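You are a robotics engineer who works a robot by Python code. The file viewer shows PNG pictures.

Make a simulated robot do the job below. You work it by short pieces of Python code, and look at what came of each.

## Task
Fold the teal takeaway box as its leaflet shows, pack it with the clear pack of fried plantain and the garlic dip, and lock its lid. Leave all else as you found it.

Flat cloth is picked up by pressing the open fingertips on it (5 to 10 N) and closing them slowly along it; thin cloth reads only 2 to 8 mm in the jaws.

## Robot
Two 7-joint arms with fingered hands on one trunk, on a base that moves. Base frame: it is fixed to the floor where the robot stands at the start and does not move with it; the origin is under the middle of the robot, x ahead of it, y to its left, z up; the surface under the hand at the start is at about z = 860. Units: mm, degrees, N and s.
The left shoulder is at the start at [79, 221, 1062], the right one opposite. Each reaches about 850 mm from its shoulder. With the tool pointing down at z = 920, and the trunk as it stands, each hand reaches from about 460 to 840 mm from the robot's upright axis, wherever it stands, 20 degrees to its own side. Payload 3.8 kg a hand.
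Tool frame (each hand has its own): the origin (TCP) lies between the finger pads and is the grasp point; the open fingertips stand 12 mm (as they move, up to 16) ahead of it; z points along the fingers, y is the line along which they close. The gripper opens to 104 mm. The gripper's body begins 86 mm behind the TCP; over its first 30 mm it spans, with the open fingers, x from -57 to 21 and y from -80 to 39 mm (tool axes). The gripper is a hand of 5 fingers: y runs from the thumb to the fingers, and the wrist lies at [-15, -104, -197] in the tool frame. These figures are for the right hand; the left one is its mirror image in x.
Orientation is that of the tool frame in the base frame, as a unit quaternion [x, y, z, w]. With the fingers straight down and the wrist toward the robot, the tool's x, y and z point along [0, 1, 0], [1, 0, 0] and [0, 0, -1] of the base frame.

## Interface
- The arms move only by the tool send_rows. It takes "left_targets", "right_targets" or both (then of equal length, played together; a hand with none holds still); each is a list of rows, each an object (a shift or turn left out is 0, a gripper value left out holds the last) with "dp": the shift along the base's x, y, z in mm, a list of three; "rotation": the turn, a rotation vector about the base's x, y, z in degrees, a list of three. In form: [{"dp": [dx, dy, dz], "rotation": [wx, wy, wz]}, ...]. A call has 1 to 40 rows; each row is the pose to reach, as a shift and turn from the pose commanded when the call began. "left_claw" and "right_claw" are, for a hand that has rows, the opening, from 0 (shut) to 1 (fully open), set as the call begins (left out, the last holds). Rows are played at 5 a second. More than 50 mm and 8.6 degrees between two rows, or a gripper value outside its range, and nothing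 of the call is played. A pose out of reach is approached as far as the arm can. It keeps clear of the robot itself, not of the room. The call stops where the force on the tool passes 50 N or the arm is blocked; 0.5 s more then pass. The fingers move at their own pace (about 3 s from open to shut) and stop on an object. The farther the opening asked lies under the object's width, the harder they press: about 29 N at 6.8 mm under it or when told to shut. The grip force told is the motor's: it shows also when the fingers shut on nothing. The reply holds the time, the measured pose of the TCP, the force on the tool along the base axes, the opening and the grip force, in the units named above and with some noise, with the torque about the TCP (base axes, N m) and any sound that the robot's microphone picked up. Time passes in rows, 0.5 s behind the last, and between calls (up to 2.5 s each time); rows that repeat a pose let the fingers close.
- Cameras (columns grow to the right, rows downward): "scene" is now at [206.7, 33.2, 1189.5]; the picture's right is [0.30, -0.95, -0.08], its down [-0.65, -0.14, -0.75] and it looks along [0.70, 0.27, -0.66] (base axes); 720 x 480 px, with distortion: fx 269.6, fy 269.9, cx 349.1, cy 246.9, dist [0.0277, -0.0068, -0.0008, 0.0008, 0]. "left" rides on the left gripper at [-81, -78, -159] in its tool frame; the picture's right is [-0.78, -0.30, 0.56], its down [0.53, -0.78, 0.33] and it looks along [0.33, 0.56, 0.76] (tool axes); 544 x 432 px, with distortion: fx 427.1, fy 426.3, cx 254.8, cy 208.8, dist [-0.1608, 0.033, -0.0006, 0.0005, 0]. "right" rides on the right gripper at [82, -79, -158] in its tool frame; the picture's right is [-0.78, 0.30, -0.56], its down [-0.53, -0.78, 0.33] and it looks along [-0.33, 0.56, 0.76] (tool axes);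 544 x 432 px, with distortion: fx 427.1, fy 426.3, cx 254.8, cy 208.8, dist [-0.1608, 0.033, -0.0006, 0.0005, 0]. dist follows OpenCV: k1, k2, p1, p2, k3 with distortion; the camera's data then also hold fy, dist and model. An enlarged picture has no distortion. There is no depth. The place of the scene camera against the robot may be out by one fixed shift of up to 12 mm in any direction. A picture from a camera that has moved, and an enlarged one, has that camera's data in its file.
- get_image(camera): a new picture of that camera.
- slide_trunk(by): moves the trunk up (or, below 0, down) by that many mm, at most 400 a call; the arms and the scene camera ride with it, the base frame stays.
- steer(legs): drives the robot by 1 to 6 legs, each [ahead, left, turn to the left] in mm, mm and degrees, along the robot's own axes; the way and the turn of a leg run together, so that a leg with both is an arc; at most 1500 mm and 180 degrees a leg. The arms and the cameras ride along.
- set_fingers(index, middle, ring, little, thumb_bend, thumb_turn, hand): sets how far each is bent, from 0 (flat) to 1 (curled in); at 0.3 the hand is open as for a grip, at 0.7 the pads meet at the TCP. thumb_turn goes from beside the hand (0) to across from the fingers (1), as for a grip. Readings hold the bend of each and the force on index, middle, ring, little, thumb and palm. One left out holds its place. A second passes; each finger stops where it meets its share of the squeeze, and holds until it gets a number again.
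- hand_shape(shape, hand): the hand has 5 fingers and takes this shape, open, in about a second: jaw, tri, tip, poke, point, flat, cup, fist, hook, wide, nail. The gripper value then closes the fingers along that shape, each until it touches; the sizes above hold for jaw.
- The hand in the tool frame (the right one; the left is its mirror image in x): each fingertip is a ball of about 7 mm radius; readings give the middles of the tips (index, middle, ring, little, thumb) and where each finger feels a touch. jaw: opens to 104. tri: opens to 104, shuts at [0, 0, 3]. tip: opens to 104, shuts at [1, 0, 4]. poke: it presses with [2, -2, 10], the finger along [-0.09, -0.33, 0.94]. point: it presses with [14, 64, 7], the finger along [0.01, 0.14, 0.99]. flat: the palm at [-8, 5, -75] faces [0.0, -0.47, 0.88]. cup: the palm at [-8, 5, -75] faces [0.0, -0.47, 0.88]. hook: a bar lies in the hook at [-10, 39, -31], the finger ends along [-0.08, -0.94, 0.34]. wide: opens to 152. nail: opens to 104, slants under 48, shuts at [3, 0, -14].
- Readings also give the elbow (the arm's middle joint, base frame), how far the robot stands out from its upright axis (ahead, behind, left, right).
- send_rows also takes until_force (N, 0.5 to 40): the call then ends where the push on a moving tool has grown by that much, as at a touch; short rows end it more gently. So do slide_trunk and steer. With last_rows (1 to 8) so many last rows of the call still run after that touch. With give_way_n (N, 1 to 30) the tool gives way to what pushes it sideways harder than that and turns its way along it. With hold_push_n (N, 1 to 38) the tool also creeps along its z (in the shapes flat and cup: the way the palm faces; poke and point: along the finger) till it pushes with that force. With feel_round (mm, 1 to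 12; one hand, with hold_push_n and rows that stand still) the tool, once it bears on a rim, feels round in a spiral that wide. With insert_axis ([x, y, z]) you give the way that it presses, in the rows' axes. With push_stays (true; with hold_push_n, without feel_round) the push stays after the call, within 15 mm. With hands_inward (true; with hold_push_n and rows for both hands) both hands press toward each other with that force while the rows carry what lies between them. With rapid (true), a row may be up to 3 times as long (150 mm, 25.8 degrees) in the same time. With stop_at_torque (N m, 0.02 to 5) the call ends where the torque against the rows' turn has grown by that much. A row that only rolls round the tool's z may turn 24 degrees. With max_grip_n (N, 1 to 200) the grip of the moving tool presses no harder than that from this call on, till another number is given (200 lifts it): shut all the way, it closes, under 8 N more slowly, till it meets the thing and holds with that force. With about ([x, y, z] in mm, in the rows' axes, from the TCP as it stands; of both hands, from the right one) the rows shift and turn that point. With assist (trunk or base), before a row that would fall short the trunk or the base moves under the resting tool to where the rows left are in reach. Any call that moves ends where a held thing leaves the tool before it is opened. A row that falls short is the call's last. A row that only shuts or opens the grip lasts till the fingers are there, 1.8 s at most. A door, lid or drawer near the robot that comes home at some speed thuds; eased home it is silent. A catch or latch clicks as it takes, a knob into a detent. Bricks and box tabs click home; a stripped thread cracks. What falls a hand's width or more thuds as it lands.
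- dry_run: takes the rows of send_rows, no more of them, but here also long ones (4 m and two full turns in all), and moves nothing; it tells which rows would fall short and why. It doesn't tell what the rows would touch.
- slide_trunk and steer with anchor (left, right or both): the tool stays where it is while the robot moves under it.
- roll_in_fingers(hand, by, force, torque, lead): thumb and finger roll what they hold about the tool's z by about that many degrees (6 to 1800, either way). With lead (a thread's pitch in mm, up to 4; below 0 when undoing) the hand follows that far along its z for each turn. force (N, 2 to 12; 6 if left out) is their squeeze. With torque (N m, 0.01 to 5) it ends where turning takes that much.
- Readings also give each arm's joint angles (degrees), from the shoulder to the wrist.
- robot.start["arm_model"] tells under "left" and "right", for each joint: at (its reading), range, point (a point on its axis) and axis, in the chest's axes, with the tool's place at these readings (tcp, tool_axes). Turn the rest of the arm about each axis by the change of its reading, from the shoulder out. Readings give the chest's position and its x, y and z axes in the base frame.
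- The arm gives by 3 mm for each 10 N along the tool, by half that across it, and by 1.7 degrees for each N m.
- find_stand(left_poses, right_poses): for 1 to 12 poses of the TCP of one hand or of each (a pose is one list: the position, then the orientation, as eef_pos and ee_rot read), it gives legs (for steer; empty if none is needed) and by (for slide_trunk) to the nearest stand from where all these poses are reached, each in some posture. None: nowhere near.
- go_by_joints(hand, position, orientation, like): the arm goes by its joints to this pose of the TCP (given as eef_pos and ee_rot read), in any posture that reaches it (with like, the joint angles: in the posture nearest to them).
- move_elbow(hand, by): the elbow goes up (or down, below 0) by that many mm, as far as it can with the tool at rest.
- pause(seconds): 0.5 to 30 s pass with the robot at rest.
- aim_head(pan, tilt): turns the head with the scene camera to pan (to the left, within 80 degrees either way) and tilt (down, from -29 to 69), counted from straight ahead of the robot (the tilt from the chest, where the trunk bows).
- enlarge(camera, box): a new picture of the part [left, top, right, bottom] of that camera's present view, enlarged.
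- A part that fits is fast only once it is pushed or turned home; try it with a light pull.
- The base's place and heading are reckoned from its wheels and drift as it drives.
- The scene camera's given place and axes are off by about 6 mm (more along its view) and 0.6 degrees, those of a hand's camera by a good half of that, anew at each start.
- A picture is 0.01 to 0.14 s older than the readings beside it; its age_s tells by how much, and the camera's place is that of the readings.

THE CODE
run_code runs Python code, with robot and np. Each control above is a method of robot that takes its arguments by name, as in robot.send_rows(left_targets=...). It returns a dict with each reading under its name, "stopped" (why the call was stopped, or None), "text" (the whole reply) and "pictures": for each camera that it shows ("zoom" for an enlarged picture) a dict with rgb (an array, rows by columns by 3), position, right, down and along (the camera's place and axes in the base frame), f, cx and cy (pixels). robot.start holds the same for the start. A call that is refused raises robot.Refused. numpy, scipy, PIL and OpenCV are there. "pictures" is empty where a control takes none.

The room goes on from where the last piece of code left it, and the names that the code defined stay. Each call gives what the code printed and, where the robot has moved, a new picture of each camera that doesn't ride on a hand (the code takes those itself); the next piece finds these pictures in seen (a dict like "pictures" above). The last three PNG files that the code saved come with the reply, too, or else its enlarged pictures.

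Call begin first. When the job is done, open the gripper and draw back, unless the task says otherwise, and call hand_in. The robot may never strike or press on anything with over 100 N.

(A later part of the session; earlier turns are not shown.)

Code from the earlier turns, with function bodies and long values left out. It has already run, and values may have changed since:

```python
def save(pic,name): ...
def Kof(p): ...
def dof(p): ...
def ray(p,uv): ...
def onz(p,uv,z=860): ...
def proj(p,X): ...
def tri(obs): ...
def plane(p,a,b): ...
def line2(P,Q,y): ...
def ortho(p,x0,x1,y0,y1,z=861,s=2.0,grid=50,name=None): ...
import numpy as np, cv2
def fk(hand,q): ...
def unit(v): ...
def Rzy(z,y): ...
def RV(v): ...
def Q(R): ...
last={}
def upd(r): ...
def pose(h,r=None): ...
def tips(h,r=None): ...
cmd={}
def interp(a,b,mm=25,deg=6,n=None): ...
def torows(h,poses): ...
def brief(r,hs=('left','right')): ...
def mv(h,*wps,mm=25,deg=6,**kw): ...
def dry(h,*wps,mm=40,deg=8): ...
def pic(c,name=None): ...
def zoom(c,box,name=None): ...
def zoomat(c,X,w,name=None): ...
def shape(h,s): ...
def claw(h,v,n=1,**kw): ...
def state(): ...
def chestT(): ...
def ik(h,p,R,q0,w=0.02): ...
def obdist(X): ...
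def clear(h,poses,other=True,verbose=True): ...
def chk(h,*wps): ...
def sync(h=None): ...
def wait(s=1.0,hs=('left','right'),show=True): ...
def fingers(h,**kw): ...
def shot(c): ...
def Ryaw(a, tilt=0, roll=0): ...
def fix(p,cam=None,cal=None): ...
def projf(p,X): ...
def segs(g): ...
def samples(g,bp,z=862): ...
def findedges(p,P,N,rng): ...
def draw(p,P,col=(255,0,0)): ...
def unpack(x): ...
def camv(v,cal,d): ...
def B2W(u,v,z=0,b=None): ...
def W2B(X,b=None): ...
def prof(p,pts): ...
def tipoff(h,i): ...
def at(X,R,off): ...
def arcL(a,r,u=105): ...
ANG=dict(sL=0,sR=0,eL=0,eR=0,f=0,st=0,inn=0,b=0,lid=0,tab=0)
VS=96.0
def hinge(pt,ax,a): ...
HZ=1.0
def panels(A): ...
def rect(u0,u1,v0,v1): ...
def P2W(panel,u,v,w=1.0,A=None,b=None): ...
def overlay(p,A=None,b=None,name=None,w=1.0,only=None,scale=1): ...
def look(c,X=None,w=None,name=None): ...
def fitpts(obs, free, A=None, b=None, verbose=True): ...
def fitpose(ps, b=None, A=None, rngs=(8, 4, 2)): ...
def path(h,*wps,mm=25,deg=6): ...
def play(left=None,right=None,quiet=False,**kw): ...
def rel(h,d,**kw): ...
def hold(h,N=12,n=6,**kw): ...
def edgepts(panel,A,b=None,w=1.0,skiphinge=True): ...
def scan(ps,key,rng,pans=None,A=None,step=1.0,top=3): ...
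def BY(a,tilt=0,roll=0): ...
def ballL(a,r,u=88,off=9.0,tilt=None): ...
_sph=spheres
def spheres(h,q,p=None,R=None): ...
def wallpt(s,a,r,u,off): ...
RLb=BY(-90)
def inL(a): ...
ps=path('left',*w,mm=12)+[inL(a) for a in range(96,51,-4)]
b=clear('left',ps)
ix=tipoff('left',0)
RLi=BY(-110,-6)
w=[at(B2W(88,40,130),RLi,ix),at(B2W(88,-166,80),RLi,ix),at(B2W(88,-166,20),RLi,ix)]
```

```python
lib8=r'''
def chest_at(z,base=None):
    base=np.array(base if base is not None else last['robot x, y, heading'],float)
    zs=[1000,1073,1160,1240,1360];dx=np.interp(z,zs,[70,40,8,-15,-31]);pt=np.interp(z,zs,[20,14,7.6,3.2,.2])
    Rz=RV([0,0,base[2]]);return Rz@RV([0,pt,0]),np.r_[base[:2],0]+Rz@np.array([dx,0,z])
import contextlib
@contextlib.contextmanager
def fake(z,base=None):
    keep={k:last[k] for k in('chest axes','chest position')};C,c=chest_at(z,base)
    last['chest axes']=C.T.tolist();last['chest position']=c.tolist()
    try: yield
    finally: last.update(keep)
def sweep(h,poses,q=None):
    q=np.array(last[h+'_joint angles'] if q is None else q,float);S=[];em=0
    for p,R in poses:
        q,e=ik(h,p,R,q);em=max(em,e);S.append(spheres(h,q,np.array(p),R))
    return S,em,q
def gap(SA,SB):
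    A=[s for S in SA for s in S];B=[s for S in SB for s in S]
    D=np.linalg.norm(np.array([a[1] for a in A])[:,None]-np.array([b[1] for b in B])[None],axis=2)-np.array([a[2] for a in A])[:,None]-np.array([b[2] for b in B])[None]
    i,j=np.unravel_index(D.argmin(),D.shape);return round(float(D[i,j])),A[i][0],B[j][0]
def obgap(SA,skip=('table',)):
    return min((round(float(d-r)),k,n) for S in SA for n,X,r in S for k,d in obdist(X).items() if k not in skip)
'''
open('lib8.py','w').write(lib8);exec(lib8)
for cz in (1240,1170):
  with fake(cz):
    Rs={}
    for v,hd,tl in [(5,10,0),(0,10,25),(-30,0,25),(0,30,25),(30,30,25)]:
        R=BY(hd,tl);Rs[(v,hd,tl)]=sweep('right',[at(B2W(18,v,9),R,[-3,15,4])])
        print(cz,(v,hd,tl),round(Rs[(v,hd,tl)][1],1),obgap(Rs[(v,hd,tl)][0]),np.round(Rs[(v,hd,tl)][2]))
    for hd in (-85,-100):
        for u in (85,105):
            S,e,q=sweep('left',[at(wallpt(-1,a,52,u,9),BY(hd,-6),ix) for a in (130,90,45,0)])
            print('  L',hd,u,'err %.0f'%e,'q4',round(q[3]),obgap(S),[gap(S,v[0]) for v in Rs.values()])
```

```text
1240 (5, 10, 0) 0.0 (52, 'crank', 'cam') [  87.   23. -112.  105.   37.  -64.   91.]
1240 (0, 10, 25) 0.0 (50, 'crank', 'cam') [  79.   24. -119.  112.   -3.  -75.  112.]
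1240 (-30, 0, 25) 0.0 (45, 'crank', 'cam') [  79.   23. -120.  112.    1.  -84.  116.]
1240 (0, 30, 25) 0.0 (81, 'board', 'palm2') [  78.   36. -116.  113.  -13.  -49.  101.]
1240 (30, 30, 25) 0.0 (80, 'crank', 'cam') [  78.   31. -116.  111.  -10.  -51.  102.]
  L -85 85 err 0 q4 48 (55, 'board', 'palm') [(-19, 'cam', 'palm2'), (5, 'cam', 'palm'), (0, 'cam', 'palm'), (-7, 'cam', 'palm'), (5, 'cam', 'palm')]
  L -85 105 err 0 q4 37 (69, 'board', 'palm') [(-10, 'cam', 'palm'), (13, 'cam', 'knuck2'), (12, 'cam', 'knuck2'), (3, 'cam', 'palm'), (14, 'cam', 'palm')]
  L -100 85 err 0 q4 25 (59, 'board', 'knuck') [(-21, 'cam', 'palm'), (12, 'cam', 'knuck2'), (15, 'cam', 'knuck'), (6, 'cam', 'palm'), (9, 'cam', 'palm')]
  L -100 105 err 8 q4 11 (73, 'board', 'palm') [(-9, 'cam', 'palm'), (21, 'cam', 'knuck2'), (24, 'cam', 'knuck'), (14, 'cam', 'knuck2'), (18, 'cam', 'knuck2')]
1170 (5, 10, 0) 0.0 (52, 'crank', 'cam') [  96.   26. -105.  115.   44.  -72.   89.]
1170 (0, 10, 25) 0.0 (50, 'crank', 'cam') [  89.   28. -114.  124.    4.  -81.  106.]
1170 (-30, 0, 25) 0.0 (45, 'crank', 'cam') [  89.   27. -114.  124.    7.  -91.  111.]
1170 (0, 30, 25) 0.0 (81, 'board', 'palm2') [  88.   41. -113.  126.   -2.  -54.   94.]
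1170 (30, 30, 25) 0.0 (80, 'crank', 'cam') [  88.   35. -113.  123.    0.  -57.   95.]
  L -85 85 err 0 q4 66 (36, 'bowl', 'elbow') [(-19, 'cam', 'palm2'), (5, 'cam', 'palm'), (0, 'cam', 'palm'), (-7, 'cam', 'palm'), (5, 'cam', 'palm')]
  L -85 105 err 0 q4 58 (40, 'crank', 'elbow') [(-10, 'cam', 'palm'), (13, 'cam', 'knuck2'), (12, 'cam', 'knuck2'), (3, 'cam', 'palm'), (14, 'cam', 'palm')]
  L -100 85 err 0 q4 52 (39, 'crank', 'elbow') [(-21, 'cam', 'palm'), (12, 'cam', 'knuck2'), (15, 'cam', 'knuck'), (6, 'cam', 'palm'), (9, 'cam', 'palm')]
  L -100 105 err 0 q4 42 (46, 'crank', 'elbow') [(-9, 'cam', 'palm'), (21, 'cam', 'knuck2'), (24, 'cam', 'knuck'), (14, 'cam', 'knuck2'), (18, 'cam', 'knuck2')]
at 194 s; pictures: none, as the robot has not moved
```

```python
for cz in (1240,1210):
  with fake(cz):
    Rs={}
    for v,hd in [(5,10),(-10,0),(10,25)]:
        R=BY(hd);Rs[(v,hd)]=sweep('right',[at(B2W(16,v,9),R,[-3,59,4])])
        print(cz,(v,hd),round(Rs[(v,hd)][1],1),obgap(Rs[(v,hd)][0]),np.round(Rs[(v,hd)][2]))
    for hd in (-90,-100):
        for u in (95,110):
            S,e,q=sweep('left',[at(wallpt(-1,a,52,u,9),BY(hd,-6),ix) for a in (130,90,45,0)])
            print('  L',hd,u,'err %.0f'%e,'q4',round(q[3]),obgap(S),[gap(S,v[0]) for v in Rs.values()])
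```

```text
1240 (5, 10) 0.0 (65, 'crank', 'cam') [  86.   25. -113.  114.   33.  -69.   97.]
1240 (-10, 0) 0.0 (55, 'crank', 'cam') [  85.   23. -112.  114.   34.  -77.  104.]
1240 (10, 25) 0.0 (93, 'crank', 'cam') [  90.   31. -116.  115.   34.  -55.   83.]
  L -90 95 err 0 q4 36 (63, 'board', 'palm') [(6, 'cam', 'palm'), (7, 'cam', 'palm'), (-5, 'cam', 'palm')]
  L -90 110 err 0 q4 20 (74, 'board', 'palm') [(15, 'elbow', 'cam2'), (7, 'elbow', 'cam2'), (8, 'cam', 'palm')]
  L -100 95 err 3 q4 11 (66, 'board', 'palm') [(12, 'elbow', 'cam2'), (7, 'elbow', 'cam2'), (8, 'cam', 'palm')]
  L -100 110 err 11 q4 11 (77, 'board', 'palm') [(13, 'elbow', 'cam2'), (8, 'elbow', 'cam2'), (20, 'cam', 'knuck2')]
1210 (5, 10) 0.0 (65, 'crank', 'cam') [  90.   27. -110.  119.   36.  -72.   96.]
1210 (-10, 0) 0.0 (55, 'crank', 'cam') [  89.   25. -109.  118.   37.  -80.  104.]
1210 (10, 25) 0.0 (93, 'crank', 'cam') [  94.   33. -113.  120.   37.  -58.   81.]
  L -90 95 err 0 q4 48 (63, 'board', 'palm') [(6, 'cam', 'palm'), (7, 'cam', 'palm'), (-5, 'cam', 'palm')]
  L -90 110 err 0 q4 39 (74, 'board', 'palm') [(14, 'elbow', 'cam'), (8, 'elbow', 'cam'), (8, 'cam', 'palm')]
  L -100 95 err 0 q4 33 (66, 'board', 'palm') [(8, 'elbow', 'cam'), (2, 'elbow', 'cam'), (8, 'cam', 'palm')]
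  L -100 110 err 1 q4 11 (77, 'board', 'palm') [(-4, 'elbow', 'cam2'), (-10, 'elbow', 'cam2'), (20, 'cam', 'knuck2')]
at 194 s; pictures: none, as the robot has not moved
```

```python
for cz in (1240,1210):
  with fake(cz):
    Rs={}
    for v,hd in [(0,10),(-20,10),(-30,20),(-40,30)]:
        R=BY(hd);Rs[(v,hd)]=sweep('right',[(B2W(-66,v,13),R)])
        print(cz,(v,hd),round(Rs[(v,hd)][1],1),obgap(Rs[(v,hd)][0]),np.round(Rs[(v,hd)][2]))
    for hd in (-90,):
        for u in (80,95):
            S,e,q=sweep('left',[at(wallpt(-1,a,52,u,9),BY(hd,-6),ix) for a in (130,90,45,0)])
            print('  L',hd,u,'err %.0f'%e,'q4',round(q[3]),obgap(S),[gap(S,v[0]) for v in Rs.values()])
```

```text
1240 (0, 10) 0.0 (74, 'crank', 'cam') [  86.   25. -113.  118.   31.  -72.   99.]
1240 (-20, 10) 0.0 (86, 'crank', 'cam') [  86.   29. -114.  121.   30.  -71.   99.]
1240 (-30, 20) 0.0 (93, 'board', 'knuck2') [  89.   34. -117.  122.   29.  -62.   90.]
1240 (-40, 30) 0.0 (88, 'board', 'palm') [  91.   38. -120.  123.   30.  -52.   80.]
  L -90 80 err 0 q4 46 (53, 'board', 'palm') [(13, 'cam', 'palm'), (8, 'cam', 'palm'), (4, 'cam', 'palm'), (1, 'cam', 'palm')]
  L -90 95 err 0 q4 36 (63, 'board', 'palm') [(21, 'elbow', 'cam'), (21, 'cam', 'palm'), (17, 'cam', 'palm'), (15, 'cam', 'palm')]
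1210 (0, 10) 0.0 (74, 'crank', 'cam') [  90.   26. -111.  122.   35.  -76.   99.]
1210 (-20, 10) 0.0 (86, 'crank', 'cam') [  90.   31. -112.  125.   34.  -74.   98.]
1210 (-30, 20) 0.0 (93, 'board', 'knuck2') [  93.   36. -114.  127.   33.  -65.   88.]
1210 (-40, 30) 0.0 (88, 'board', 'palm') [  95.   40. -117.  127.   35.  -55.   78.]
  L -90 80 err 0 q4 55 (53, 'board', 'palm') [(13, 'cam', 'palm'), (8, 'cam', 'palm'), (4, 'cam', 'palm'), (1, 'cam', 'palm')]
  L -90 95 err 0 q4 48 (63, 'board', 'palm') [(23, 'cam', 'knuck2'), (21, 'cam', 'palm'), (17, 'cam', 'palm'), (15, 'cam', 'palm')]
at 194 s; pictures: none, as the robot has not moved
```

```python
rel('right',[0,0,25],mm=8,quiet=True)
mv('right',(B2W(-66,-15,35),BY(10)),quiet=True,right_claw=0.82);wait(.5,show=False);mv('right',B2W(-66,-15,16),mm=8,quiet=True);hold('right',20,n=8)
print(W2B(tips('right')))
ix=tipoff('left',0);RLi=BY(-90,-6)
w=[at(B2W(95,40,110),RLi,ix),at(B2W(95,-60,60),RLi,ix),at(B2W(95,-165,40),RLi,ix),at(B2W(95,-165,18),RLi,ix)]
chk('left',*w,at(B2W(95,-165,9),RLi,ix))
mv('left',*w[:2],mm=15);state();clear('left',[cmd['left']])
```

```text
t=195.7 stop=stopped in row 4 (right hand): the held thing left the tool; the commanded pose is now the measured one
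 R p=[410.5, 298.8, 879.2] F=[-0.7, 0.2, 0.1] T=[0.0, 0.01, 0.03] open=61.9 ff=[0.0, 0.0, 0.1, 0.0, 0.0, 0.0] err=[-0.1  0.6  0.4] rot 0.5
  stopped in row 4 (right hand): the held thing left the tool; the commanded pose is now the measured one
t=200.1 stop=None
 R p=[353.5, 278.1, 873.9] F=[-3.2, -3.2, 22.2] T=[-0.06, -0.3, -0.04] open=85.7 ff=[0.0, 14.8, 0.0, 0.0, 7.5, 0.0] err=[ 1.9  0.5 11.8] rot 0.0
  left_mean force: [-0.1, -0.29, 0.22]
  right_mean force: [-1.35, -2.2, 17.07]
  right_still pressing with: 20
  right_touch: [None, [-8.9, 49.8, 12.1], None, None, [3.2, -57.1, 10.0]]
[[ -18.78   -0.15   11.4 ]
 [ -14.91  -17.23   10.98]
 [ -11.63  -33.29   15.64]
 [  -8.23  -48.89   29.81]
 [-115.47  -25.24   10.24]]
left ik err 0.0 q [ 68.  -8. -66.  32.  81. -65. -59.] board:46(palm@6) table:28(thumb@8) other:30(elbow@8)
  dry: every row is in reach
t=203.6 stop=None
 L p=[512.9, 269.3, 911.9] F=[0.9, -1.5, 0.6] T=[0.01, 0.01, 0.01] open=54.2 ff=[0.0, 0.0, 0.0, 0.0, 0.1, 0.0] err=[-0.8 -1.3 -1.9] rot 0.5
  right_still pressing with: 20
  right_touch: [None, [-8.9, 49.8, 11.8], None, None, [2.9, -56.0, 10.1]]
chest [-45.2, 275.2, 1240.6] pitch 3.1 base [-28.6, 275.3, -0.5] travel [-312.0, 144.0]
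left nail q [65.6, 14.6, -62.5, 61.5, 81.8, -73.1, -52.9] elbow [258.6, 545.1, 1116.1]
right jaw q [84.5, 28.6, -113.3, 120.2, 28.7, -72.5, 98.6] elbow [260.8, -62.0, 1189.2]
left ik err 0.0 q [ 66.  15. -63.  61.  82. -73. -53.]
at 204 s; pictures: scene
```

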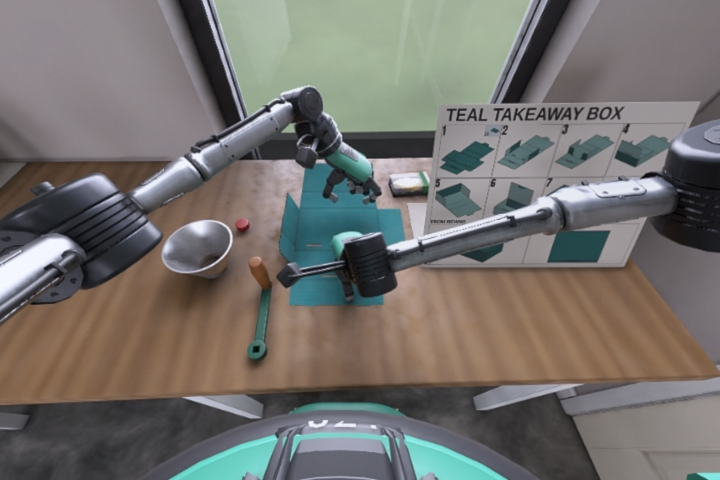

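```python
z=look('scene',B2W(85,0,20),230);p=look('left');pr=look('right');bp=fitpose([z,p,pr]);RLi=BY(-90,-6)
w=[at(B2W(95,-165,40),RLi,ix),at(B2W(95,-165,16),RLi,ix)]
mv('left',*w,mm=12,until_force=4);state();clear('left',[cmd['left']])
mv('left',at(B2W(95,-165,5),RLi,ix),mm=1,until_force=2)
print(W2B(tips('left')))
z=look('scene',B2W(95,-150,10),70,'a.png');p=look('left',name='b.png')
```

```text
pose [418.64 294.54   0.89] n 191 med 0.46
t=209.9 stop=None
 L p=[517.2, 164.6, 870.4] F=[-0.3, 0.3, 0.7] T=[-0.01, 0.02, 0.0] open=54.2 ff=[0.0, 0.1, 0.0, 0.1, 0.0, 0.0] err=[ 2.2 -1.2  0.6] rot 0.5
  right_still pressing with: 20
  right_touch: [None, [-9.1, 47.6, 11.0], None, None, [4.7, -54.5, 11.4]]
chest [-44.8, 274.7, 1241.5] pitch 3.2 base [-28.6, 275.3, -0.5] travel [-312.0, 144.0]
left nail q [70.0, -6.4, -71.3, 34.5, 86.2, -63.5, -58.1] elbow [259.8, 436.8, 1135.0]
right jaw q [84.6, 28.7, -113.0, 119.7, 30.1, -71.8, 98.0] elbow [260.6, -64.8, 1188.8]
left ik err 0.0 q [ 70.  -7. -72.  34.  86. -64. -58.] board:55(palm@0) table:35(thumb@0) other:38(elbow@0)
t=212.7 stop=stopped in row 11 (left hand): the force on the tool changed by as much as was asked; the commanded pose now lies on the row's line, as far along as the tool got
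 L p=[515.3, 164.9, 862.6] F=[-0.7, 0.6, 1.6] T=[-0.03, -0.01, 0.0] open=54.2 ff=[1.5, 0.1, 0.1, 0.0, 0.0, 0.0] err=[ 0.1 -0.8  1. ] rot 0.6
  left_touch: [[-3.2, 32.3, -0.8], None, None, None, None]
  right_still pressing with: 20
  right_touch: [[6.6, 50.5, 11.4], [-9.2, 47.3, 10.8], None, None, [3.5, -54.5, 11.1]]
  stopped in row 11 (left hand): the force on the tool changed by as much as was asked; the commanded pose now lies on the row's line, as far along as the tool got
[[  94.92 -165.17    7.76]
 [ 103.22 -132.96   49.48]
 [ 118.4  -130.19   58.47]
 [ 130.98 -128.41   64.33]
 [  94.97  -97.18   16.32]]
at 213 s; pictures: scene, a.png, b.png
```

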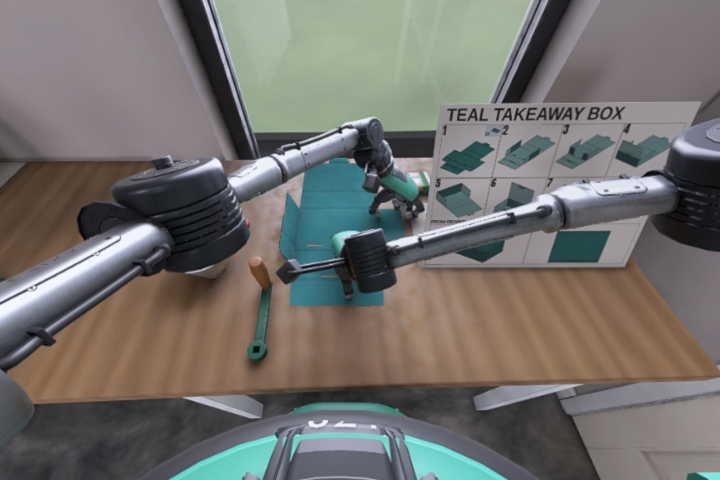

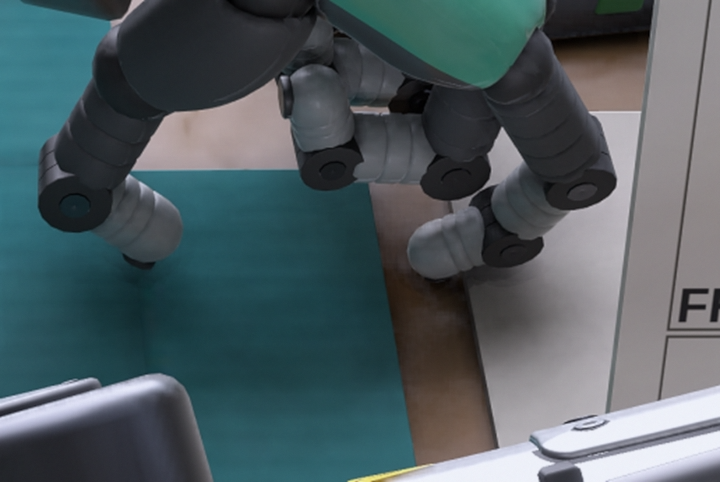

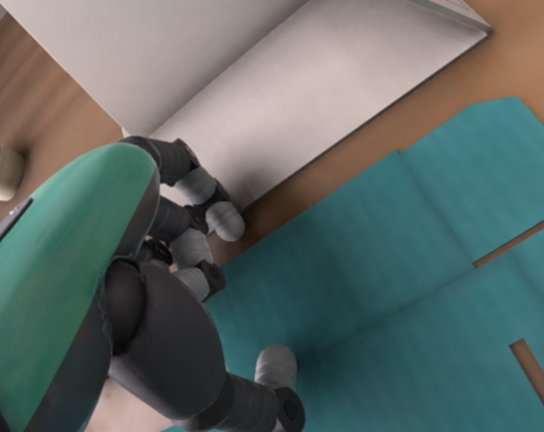

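```python
rel('left',[0,0,5],mm=3,quiet=True);claw('left',0.48,n=3,quiet=True)
ix=tipoff('left',0);print(ix)
mv('left',at(B2W(95,-164,13),RLi,ix),mm=2,quiet=True)
r=mv('left',at(B2W(95,-164,4),RLi,ix),mm=1,until_force=1.5);print(r['left_touch'][0]-ix if r.get('left_touch') else None)
d=-BY(-90)[:,1];p0=cmd['left'][0].copy()
for k in (5,7,9,10.5,12,13.5):
    r=mv('left',p0+d*k+[0,0,-.3],mm=1.5);print(W2B(tips('left'))[0],r['right_contact_force'])
    if r['left_contact_force'][1]<-3.8: break
z=look('scene',B2W(95,-150,10),70,'a.png');p=look('left',name='b.png')
```

```text
[ -1.2  32.1 -11.9]
t=217.9 stop=stopped in row 9 (left hand): the force on the tool changed by as much as was asked; the commanded pose now lies on the row's line, as far along as the tool got
 L p=[517.9, 164.5, 858.4] F=[-0.1, -0.9, 0.1] T=[-0.01, -0.03, -0.03] open=49.6 ff=[0.3, 0.1, 0.0, 0.1, 0.0, 0.1] err=[ 1.3 -0.7  0.9] rot 0.6
  left_touch: [[-4.8, 29.3, -3.8], None, None, None, None]
  right_still pressing with: 20
  right_touch: [[6.4, 51.5, 10.9], [-9.0, 47.1, 11.5], None, None, [3.7, -53.7, 11.9]]
  stopped in row 9 (left hand): the force on the tool changed by as much as was asked; the commanded pose now lies on the row's line, as far along as the tool got
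[-3.6 -2.8  8.1]
t=218.9 stop=None
 L p=[516.5, 169.2, 856.8] F=[-0.4, -0.7, 1.1] T=[-0.03, 0.01, -0.03] open=49.3 ff=[1.6, 0.0, 0.0, 0.1, 0.0, 0.0] err=[-0.1 -1.  -0.4] rot 0.6
  left_touch: [[-3.7, 29.3, -4.6], None, None, None, None]
  right_still pressing with: 20
  right_touch: [None, [-9.8, 47.4, 11.1], None, None, [4.3, -54.6, 10.8]]
[  94.77 -160.22    6.54] [1.3, 0.3, 18.8]
t=219.4 stop=None
 L p=[517.9, 169.7, 857.6] F=[-0.6, 0.4, 3.3] T=[-0.09, 0.02, -0.03] open=49.6 ff=[2.9, 0.0, 0.1, 0.0, 0.0, 0.1] err=[ 1.4 -2.5  0.4] rot 0.7
  left_touch: [[-3.9, 28.9, -4.5], None, None, None, None]
  right_still pressing with: 20
  right_touch: [None, [-8.6, 47.6, 11.4], None, None, [4.7, -54.5, 10.8]]
[  96.18 -159.72    7.41] [1.4, 0.6, 18.9]
t=220.0 stop=None
 L p=[517.2, 172.2, 859.1] F=[-0.2, -2.3, 4.4] T=[-0.12, 0.02, 0.01] open=49.8 ff=[4.4, 0.0, 0.0, 0.0, 0.0, 0.0] err=[ 0.7 -2.   1.9] rot 0.2
  left_touch: [[-3.2, 30.9, -5.2], None, None, None, None]
  right_still pressing with: 20
  right_touch: [None, [-8.8, 47.1, 11.4], None, None, [4.2, -53.6, 10.8]]
[  96.11 -158.39    7.76] [1.8, 1.0, 19.0]
t=220.9 stop=None
 L p=[517.2, 173.6, 859.0] F=[-0.7, -3.6, 2.9] T=[-0.09, 0.02, 0.01] open=49.8 ff=[5.3, 0.0, 0.0, 0.0, 0.0, 0.1] err=[ 0.7 -2.1  1.8] rot 0.2
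  left_touch: [[-0.1, 30.6, -5.4], None, None, None, None]
  right_still pressing with: 20
  right_touch: [None, [-8.7, 46.7, 11.3], None, None, [3.9, -54.3, 11.0]]
[  97.03 -157.34    8.13] [2.1, 1.4, 19.5]
t=221.6 stop=None
 L p=[518.1, 174.9, 858.8] F=[1.6, -4.4, 1.0] T=[-0.03, 0.0, 0.02] open=49.8 ff=[5.5, 0.0, 0.0, 0.1, 0.0, 0.1] err=[ 1.7 -2.3  1.6] rot 0.1
  left_touch: [[2.2, 29.3, -3.9], None, None, None, None]
  right_still pressing with: 20
  right_touch: [None, [-9.6, 46.8, 10.9], None, None, [3.4, -54.0, 11.5]]
[  97.16 -154.98    7.8 ] [0.9, 1.0, 19.1]
at 222 s; pictures: scene, a.png, b.png
```

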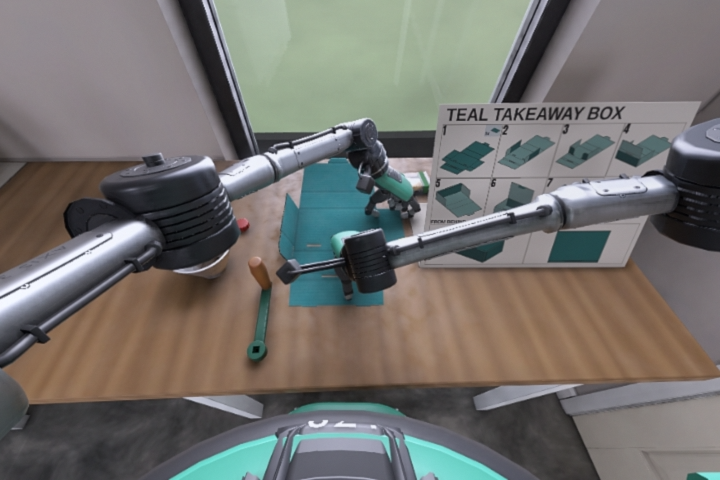

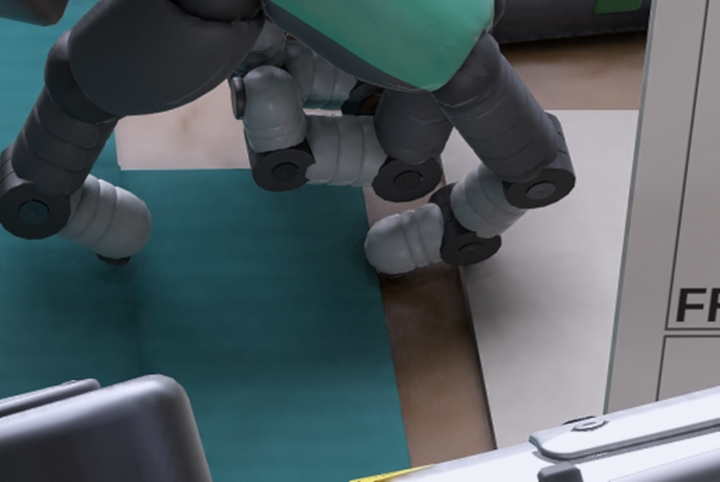

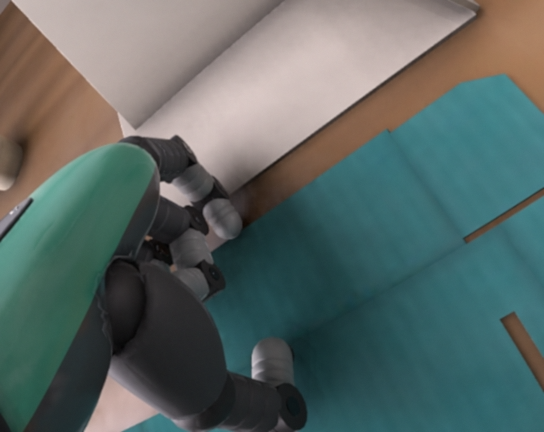

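```python
sync('left')
ni=ix+np.array([0,-2.8,7.6])
X=W2B(cmd['left'][0]+cmd['left'][1]@ni);print(X)
r0=np.hypot(-X[1]-VS,X[2]-HZ);a0=np.degrees(np.arctan2(X[2]-HZ,-X[1]-VS));print(r0,a0)
def arcR(a,r,u=95): return at(wallpt(-1,a,r,u,0),RLi,ni)
for a1 in (8,20,35,50,65):
    r=play(left=[arcR(a,r0) for a in np.linspace(a0,a1,6)[1:]]);a0=a1
    if np.linalg.norm(r['left_contact_force'])<1.5: break
z=look('scene',B2W(65,-120,20),110,'a.png');p=look('left',name='b.png')
```

```text
[  94.82 -148.69   -1.32]
52.74479671822996 -2.523246873412579
t=222.9 stop=None
 L p=[515.5, 174.8, 866.2] F=[0.5, -5.2, 1.0] T=[-0.01, -0.01, 0.02] open=49.6 ff=[4.8, 0.0, 0.0, 0.1, 0.0, 0.1] err=[-1.2 -2.6 -0.9] rot 0.5
  left_touch: [[4.1, 27.8, -5.5], None, None, None, None]
  right_still pressing with: 20
  right_touch: [[6.7, 51.1, 11.1], [-9.8, 47.4, 11.0], None, None, [3.1, -54.5, 10.4]]
t=224.5 stop=None
 L p=[516.5, 181.1, 877.5] F=[1.2, 0.0, 0.4] T=[0.02, -0.05, -0.02] open=49.5 ff=[0.1, 0.0, 0.0, 0.0, 0.1, 0.0] err=[-0.1  1.  -0.3] rot 0.6
  right_still pressing with: 20
  right_touch: [[7.8, 52.7, 10.9], [-9.6, 46.7, 11.3], None, None, [2.4, -54.1, 10.7]]
at 225 s; pictures: scene, a.png, b.png
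```

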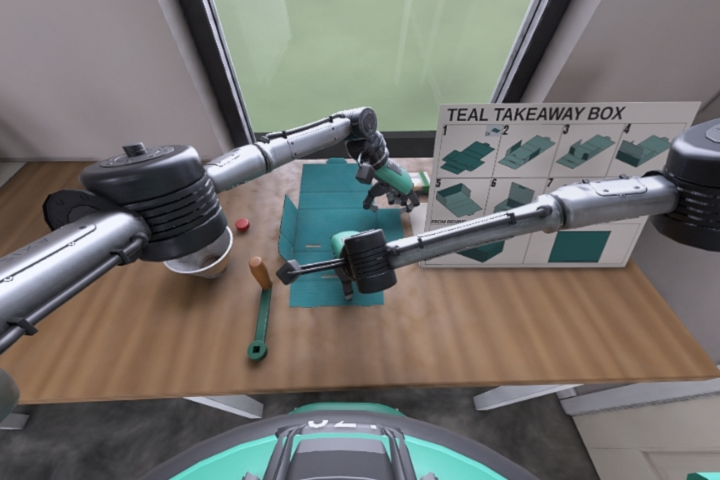

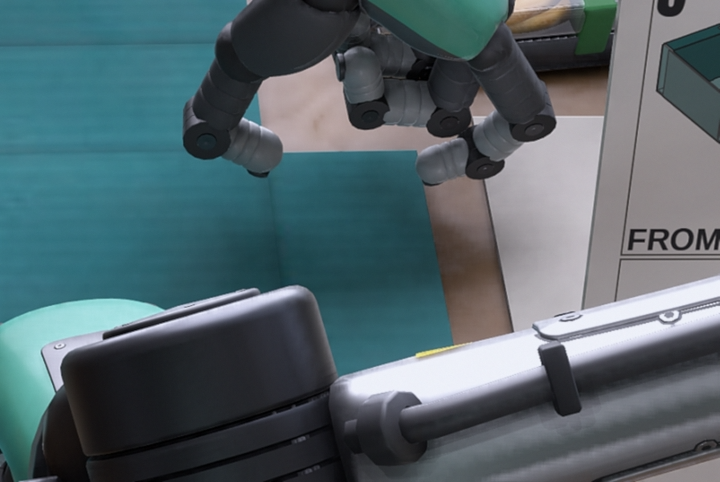

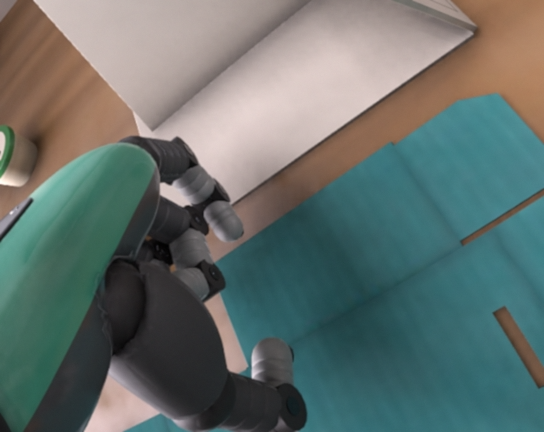

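```python
claw('left',0.42,n=3,quiet=True);ix=tipoff('left',0);print(ix,tipoff('left',4))
mv('left',at(B2W(95,-163,22),RLi,ix),at(B2W(95,-163,13),RLi,ix),mm=5,quiet=True)
z=look('scene',B2W(85,0,20),230);p=look('left');pr=look('right');bp=fitpose([z,p,pr]);RLi=BY(-90,-6)
r=mv('left',at(B2W(95,-163,3),RLi,ix),mm=1,until_force=1.5);print(r['left_touch'][0]-ix if r.get('left_touch') else None)
d=-BY(-90)[:,1];p0=cmd['left'][0].copy()
for k in (5,8,10,12,13.5,15,16.5):
    r=mv('left',p0+d*k+[0,0,0],mm=1.5,quiet=True);print(W2B(tips('left'))[0],r['left_contact_force'],r['left_finger forces'][0],r.get('left_touch'))
    if r['left_contact_force'][1]<-6.3: break
z=look('scene',B2W(95,-150,10),60,'a.png');p=look('left',name='b.png')
```

```text
[ -1.3  29.5 -13.8] [ -0.3 -30.  -14.7]
pose [417.59 296.53   1.93] n 129 med 0.16
t=229.4 stop=stopped in row 9 (left hand): the force on the tool changed by as much as was asked; the commanded pose now lies on the row's line, as far along as the tool got
 L p=[516.7, 165.5, 856.9] F=[-0.8, 0.7, -0.4] T=[-0.02, -0.02, 0.01] open=43.5 ff=[0.3, 0.1, 0.0, 0.1, 0.0, 0.0] err=[-0.4 -1.1 -0. ] rot 0.0
  right_still pressing with: 20
  right_touch: [[7.0, 52.5, 10.9], [-9.7, 46.7, 11.5], None, None, [3.0, -53.8, 11.3]]
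  stopped in row 9 (left hand): the force on the tool changed by as much as was asked; the commanded pose now lies on the row's line, as far along as the tool got
None
[  93.88 -159.77    7.51] [0.0, -0.6, 0.7] 0.8 [[1.0, 25.5, -7.0], None, None, None, None]
[  94.37 -157.91    9.29] [1.0, -2.1, 1.0] 3.3 [[2.0, 27.2, -7.1], None, None, None, None]
[  94.17 -157.56    9.41] [2.0, -4.7, -0.1] 5.4 [[3.8, 26.3, -8.9], None, None, None, None]
[  93.71 -154.87    8.42] [2.7, -5.9, 0.7] 6.7 [[4.0, 26.3, -6.3], None, None, None, None]
[  94.71 -153.53    9.  ] [4.1, -6.4, -1.3] 6.9 [[3.5, 24.8, -8.0], None, None, None, None]
at 234 s; pictures: scene, a.png, b.png
```

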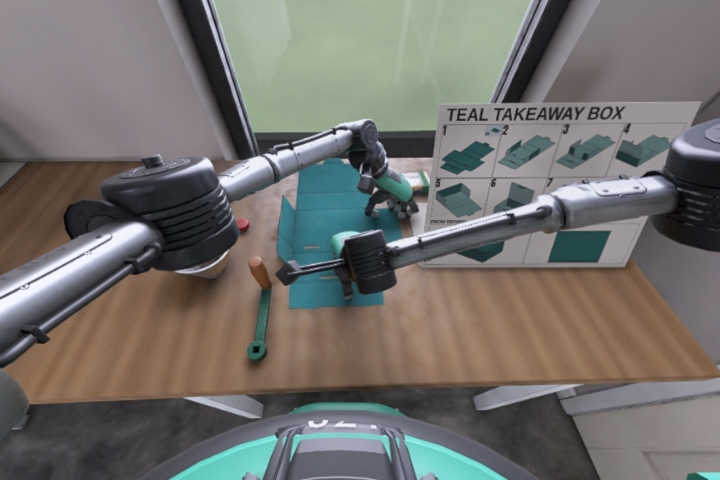

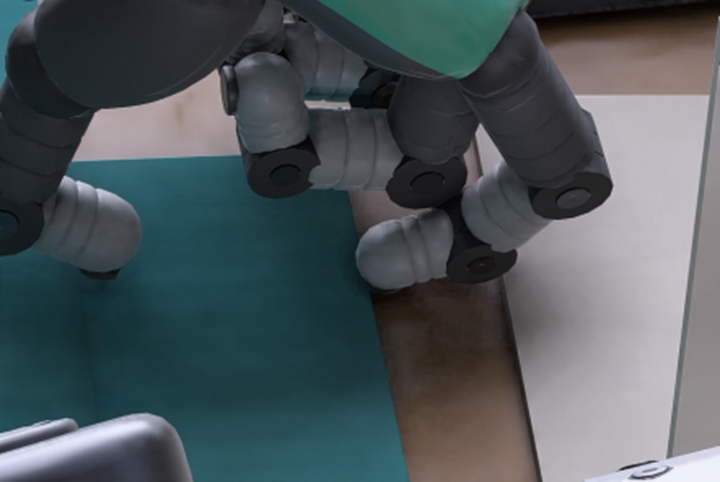

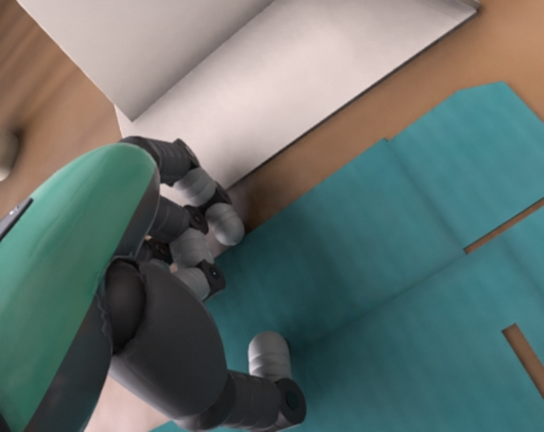

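```python
ni=ix+np.array([0,-3.5,7.0])
def nailarc(h,R,n,d,L,angles,Ft=5.0,z0=861.0,fmin=1.2):
    # n: nail point in tool frame, d: horizontal unit vector from the edge to the hinge, L: panel length
    sync(h);pm=pose(h)[0]+pose(h)[1]@n;H=pm+d*L;H[2]=z0
    pc=cmd[h][0]+cmd[h][1]@n;r=np.hypot((H-pc)@d,pc[2]-z0);a0=np.degrees(np.arctan2(pc[2]-z0,(H-pc)@d))
    H=H+((pc-H)-d*((pc-H)@d))*[1,1,0]
    def P(a,r): return H-d*r*np.cos(np.radians(a))+np.array([0,0,r*np.sin(np.radians(a))])
    rp=r
    for a in angles:
        k=max(2,int(abs(a-a0)/2.5))
        res=play(**{h:[at(P(x,y),R,n) for x,y in zip(np.linspace(a0,a,k+1)[1:],np.linspace(rp,r,k+1)[1:])]},quiet=True);a0=a;rp=r
        F=np.array(res[h+'_contact_force']);er=unit(P(a,1)-H);Fr=F@er
        print('a %.0f r %.1f F %s Fr %.1f ff %s'%(a,r,F,Fr,res[h+'_finger forces']))
        if max(res[h+'_finger forces'])<fmin or res['stopped']: print('lost');return None
        r-=np.clip((Ft-Fr)*0.45,-1.5,1.5)
    return H,r
d=unit(-BY(-88)[:,1]*[1,1,0])
out=nailarc('left',RLi,ni,d,57.5,[4,8,12,17,23,30,40,50,62,72],Ft=5.5)
z=look('scene',B2W(65,-120,20),110,'a.png');p=look('left',name='b.png')
```

```text
a 4 r 54.3 F [ 1.9 -5.1  0.4] Fr 5.2 ff [4.6, 0.0, 0.0, 0.1, 0.1, 0.0]
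a 8 r 54.2 F [-0.5 -3.   0.2] Fr 3.0 ff [2.9, 0.0, 0.0, 0.0, 0.1, 0.0]
a 12 r 53.1 F [-0.4  0.2  0.1] Fr -0.2 ff [0.1, 0.0, 0.1, 0.0, 0.1, 0.0]
lost
at 237 s; pictures: scene, a.png, b.png
```

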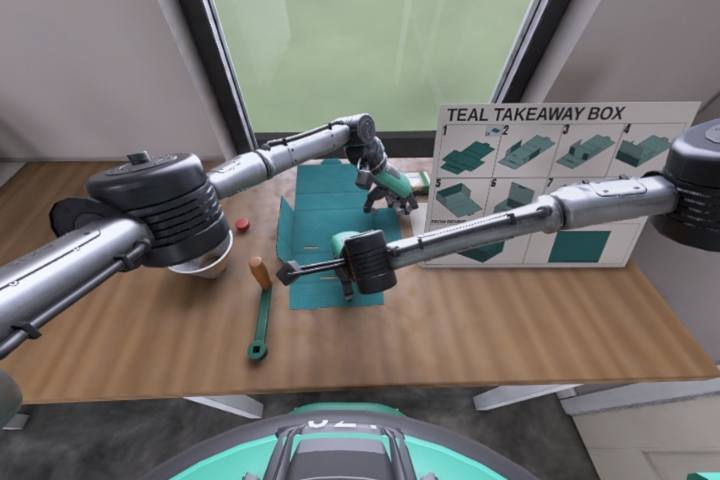

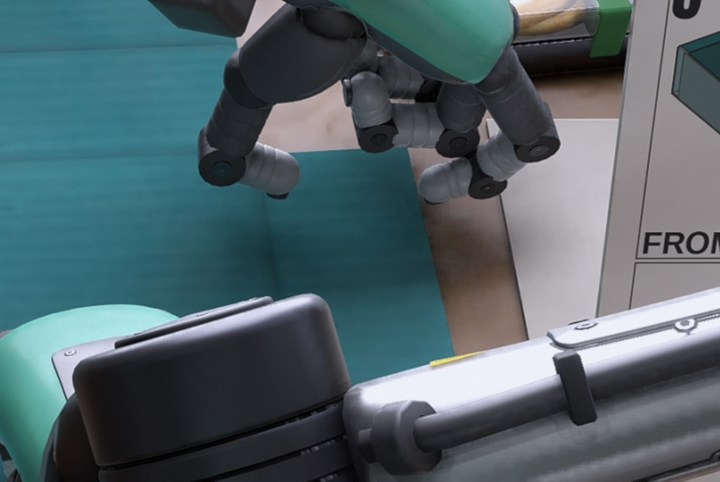

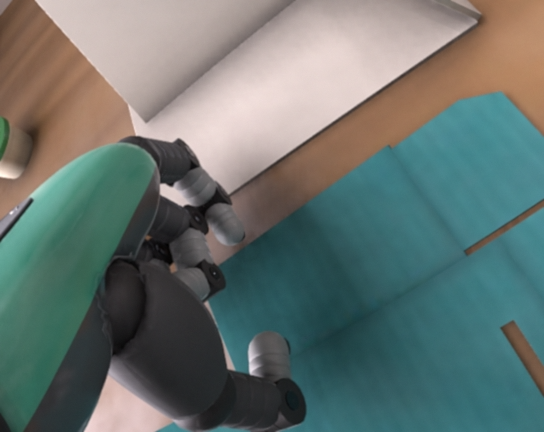

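```python
hold('right',32,n=8)
z=look('scene',B2W(85,0,20),230);p=look('left');pr=look('right');bp=fitpose([z,p,pr],rngs=(14,8,4,2));RLi=BY(-90,-7)
overlay(z,name='a.png')
mv('left',at(B2W(85,-162,20),RLi,ix),at(B2W(85,-162,13),RLi,ix),mm=5,quiet=True)
r=mv('left',at(B2W(85,-162,3),RLi,ix),mm=1,until_force=1.5);print(r['left_touch'][0]-ix if r.get('left_touch') else None)
d=unit(-BY(-90)[:,1]*[1,1,0]);p0=cmd['left'][0].copy()
for k in (5,8,10,12,13.5,15,16.5):
    r=mv('left',p0+d*k+[0,0,0],mm=1.5,quiet=True);print(W2B(tips('left'))[0],r['left_contact_force'],r['left_finger forces'][0],r.get('left_touch'))
    if np.array(r['left_contact_force'])@-d>7: break
out=nailarc('left',RLi,ni,d,57.5,[3,6],Ft=8)
print(W2B(tips('left'))[0],last.get('left_touch'))
z=look('scene',B2W(85,-150,10),45,'b.png');p=look('left',tips('left')[0],150,name='c.png')
```

```text
t=238.9 stop=None
 R p=[353.7, 282.4, 872.3] F=[0.0, 1.6, 33.4] T=[-0.08, 0.42, 0.05] open=84.9 ff=[5.2, 8.6, 0.1, 0.0, 19.5, 0.0] err=[ 1.8  5.  15.3] rot 0.3
  left_mean force: [-0.14, 0.05, 0.03]
  right_mean force: [-0.16, 0.8, 30.54]
  right_still pressing with: 32
  right_touch: [[8.8, 52.8, 11.4], [-11.5, 45.7, 10.6], None, None, [2.0, -56.7, 10.6]]
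pose [414.43 300.65   3.92] n 152 med 0.48
t=243.1 stop=stopped in row 8 (left hand): the force on the tool changed by as much as was asked; the commanded pose now lies on the row's line, as far along as the tool got
 L p=[509.0, 176.7, 856.0] F=[-0.7, 1.3, 0.2] T=[-0.02, 0.0, -0.01] open=43.2 ff=[0.7, 0.0, 0.1, 0.0, 0.0, 0.0] err=[-0.1  0.7 -0.6] rot 0.4
  left_touch: [[-5.4, 25.3, -6.2], None, None, None, None]
  right_still pressing with: 32
  right_touch: [[9.6, 53.9, 11.2], [-10.8, 46.8, 11.4], None, None, [1.9, -56.4, 10.1]]
  stopped in row 8 (left hand): the force on the tool changed by as much as was asked; the commanded pose now lies on the row's line, as far along as the tool got
[-4.1 -4.2  7.6]
[  84.52 -157.93    8.01] [0.1, -1.1, -0.2] 1.8 [[-1.8, 26.5, -7.5], None, None, None, None]
[  83.78 -157.34    7.98] [1.9, -4.2, 3.1] 6.3 [[-0.4, 26.8, -6.5], None, None, None, None]
[  84.   -156.32    6.69] [0.5, -7.0, 4.1] 8.5 [[0.3, 26.9, -7.6], None, None, None, None]
a 3 r 54.0 F [ 3.3 -9.2 -0.2] Fr 9.4 ff [9.2, 0.1, 0.0, 0.1, 0.0, 0.1]
a 6 r 54.7 F [ 3.8 -8.8  0.3] Fr 9.0 ff [9.2, 0.1, 0.0, 0.0, 0.1, 0.1]
[  84.9  -156.14   13.11] [[3.6, 25.6, -8.3], None, None, None, None]
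at 247 s; pictures: scene, a.png, b.png, c.png
```

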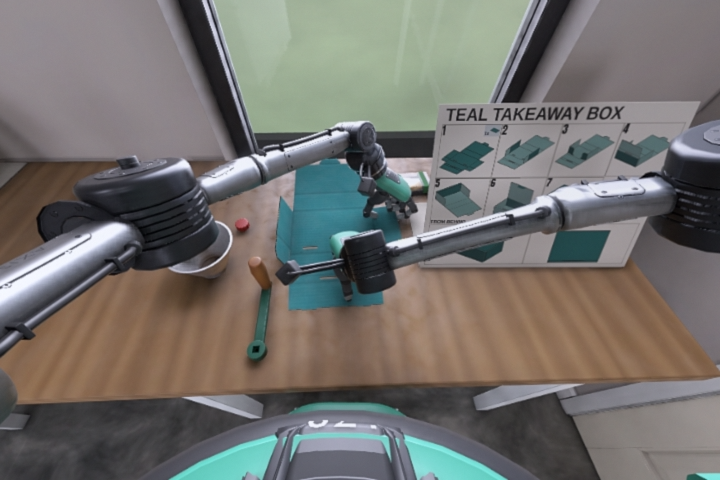

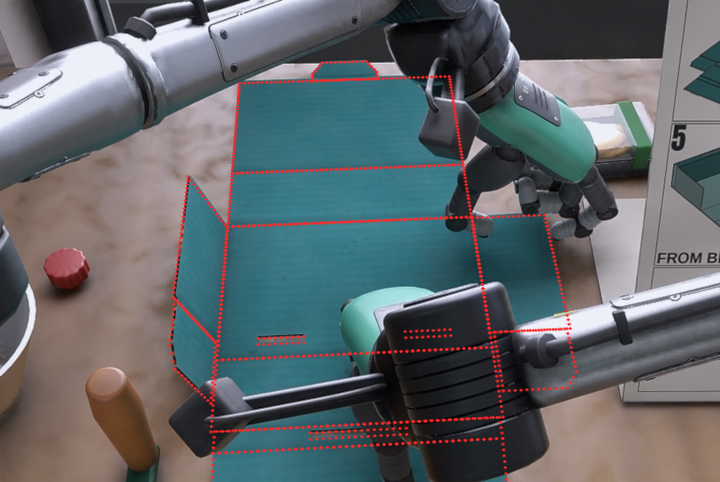

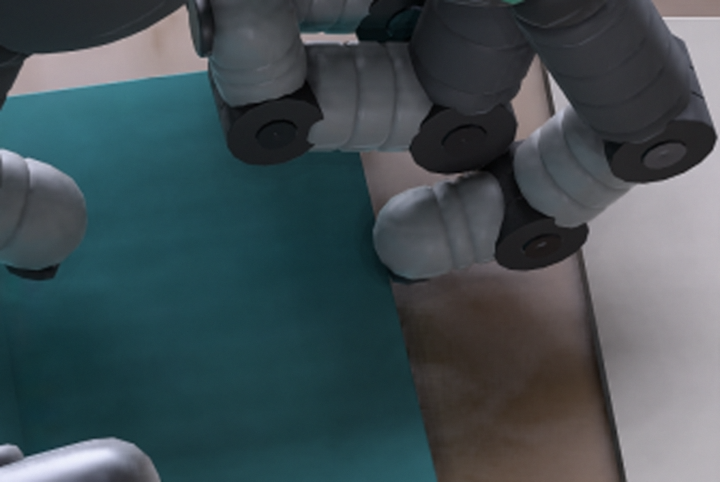

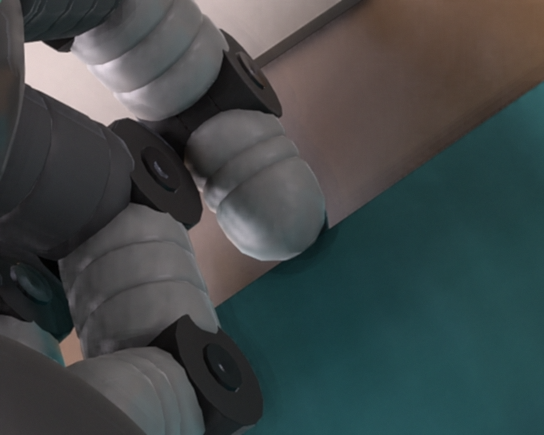

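```python
d=unit(-BY(-89)[:,1]*[1,1,0])
out=nailarc('left',RLi,ni,d,57.2,[10,14,19,25,32,40,50,60,70],Ft=7.5)
z=look('scene',B2W(65,-110,20),130,'a.png');p=look('left',name='b.png')
```

```text
a 10 r 53.4 F [ 2.9 -8.9  1.1] Fr 9.2 ff [9.3, 0.0, 0.1, 0.1, 0.1, 0.0]
a 14 r 54.1 F [ 3.1 -8.2  0.9] Fr 8.4 ff [8.5, 0.0, 0.1, 0.1, 0.1, 0.0]
a 19 r 54.5 F [ 1.8 -7.2  1.6] Fr 7.4 ff [7.0, 0.0, 0.1, 0.1, 0.1, 0.1]
a 25 r 54.5 F [ 1.8 -6.4  1.4] Fr 6.5 ff [6.2, 0.0, 0.0, 0.0, 0.0, 0.0]
a 32 r 54.1 F [-0.9 -5.2  0.4] Fr 4.5 ff [4.5, 0.1, 0.0, 0.0, 0.0, 0.0]
a 40 r 52.7 F [-0.9 -5.9  1.3] Fr 5.3 ff [5.0, 0.0, 0.1, 0.0, 0.0, 0.0]
a 50 r 51.7 F [-0.2 -6.4  5.9] Fr 8.6 ff [8.3, 0.0, 0.0, 0.0, 0.0, 0.0]
a 60 r 52.2 F [ 0.1 -4.8  6.4] Fr 7.9 ff [7.9, 0.0, 0.0, 0.1, 0.0, 0.0]
a 70 r 52.4 F [ 0.6 -2.4  5.3] Fr 5.8 ff [7.4, 0.0, 0.0, 0.0, 0.1, 0.0]
at 256 s; pictures: scene, a.png, b.png
```

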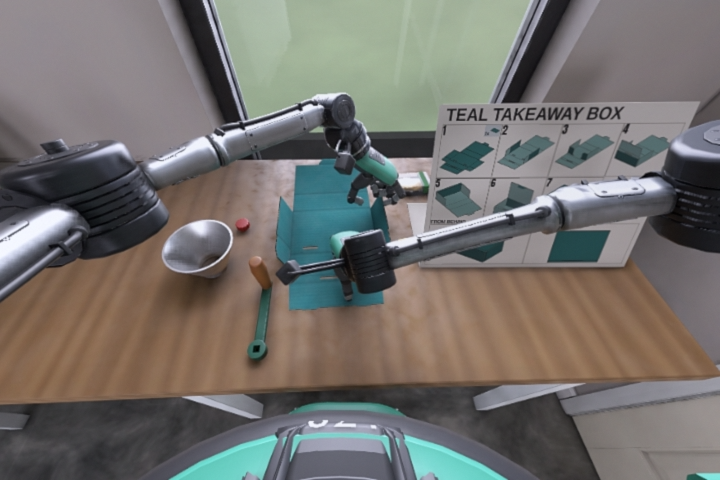

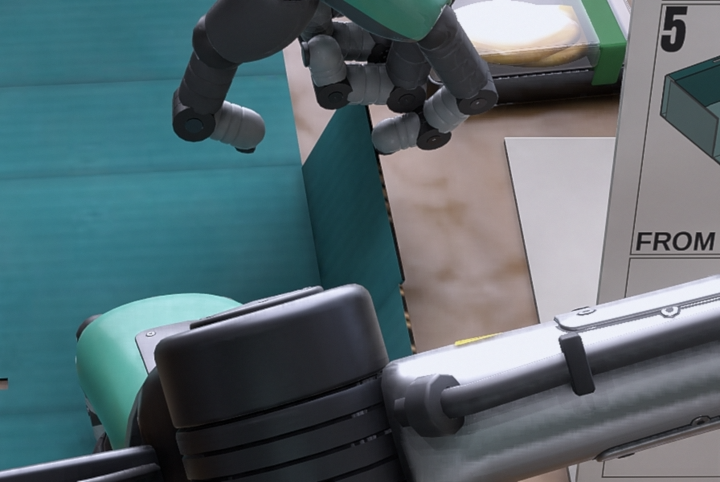

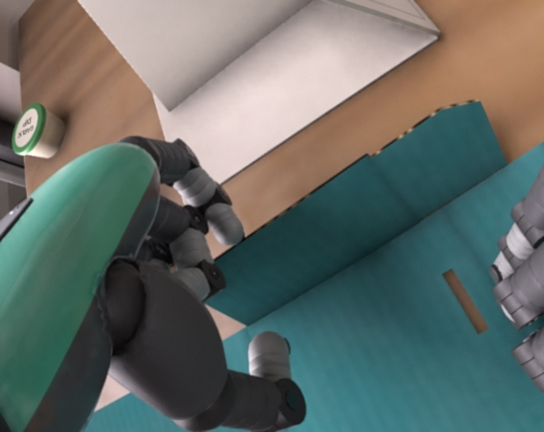

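```python
H,r0=out
def Pn(a,r): return at(H-d*r*np.cos(np.radians(a))+np.array([0,0,r*np.sin(np.radians(a))]),RLi,ni)
play(left=[Pn(a,r) for a,r in zip(np.linspace(73,88,6),np.linspace(52.6,54.5,6))])
play(left=[Pn(a,r) for a,r in [(87,57),(84,59),(78,60),(72,61),(66,62),(60,64),(54,67),(48,70),(42,72)]])
ANG['sR']=50;ANG['sL']=70
z=look('scene',B2W(85,0,20),230);p=look('left');pr=look('right');bp=fitpose([z,p,pr]);ANG['sR']=scan([z,p],'sR',(30,80),['sR','eR'])
overlay(z,name='a.png');overlay(p,name='b.png');overlay(pr,name='c.png')
```

```text
t=257.2 stop=None
 L p=[503.6, 235.4, 915.7] F=[-1.9, -1.0, 4.8] T=[-0.12, -0.01, -0.01] open=42.5 ff=[5.0, 0.1, 0.1, 0.1, 0.0, 0.0] err=[-0.8 -1.1  3.8] rot 0.6
  left_touch: [[-5.9, 25.9, -6.2], None, None, None, None]
  right_still pressing with: 32
  right_touch: [[8.8, 54.2, 10.5], [-11.3, 47.2, 9.8], None, None, [1.7, -56.2, 9.6]]
t=259.4 stop=None
 L p=[510.5, 183.6, 906.0] F=[-0.2, -0.5, -0.4] T=[-0.01, 0.01, 0.02] open=43.5 ff=[0.1, 0.0, 0.1, 0.0, 0.1, 0.0] err=[ 1.7 -1.5  0.4] rot 0.4
  right_still pressing with: 32
  right_touch: [[8.8, 53.7, 11.2], [-10.5, 46.3, 10.5], None, None, [2.1, -56.6, 10.1]]
pose [414.58 301.26   4.68] n 148 med 0.29
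sR [(52.0, 277), (39.0, 32), (65.0, -25)]
at 259 s; pictures: scene, a.png, b.png, c.png
```

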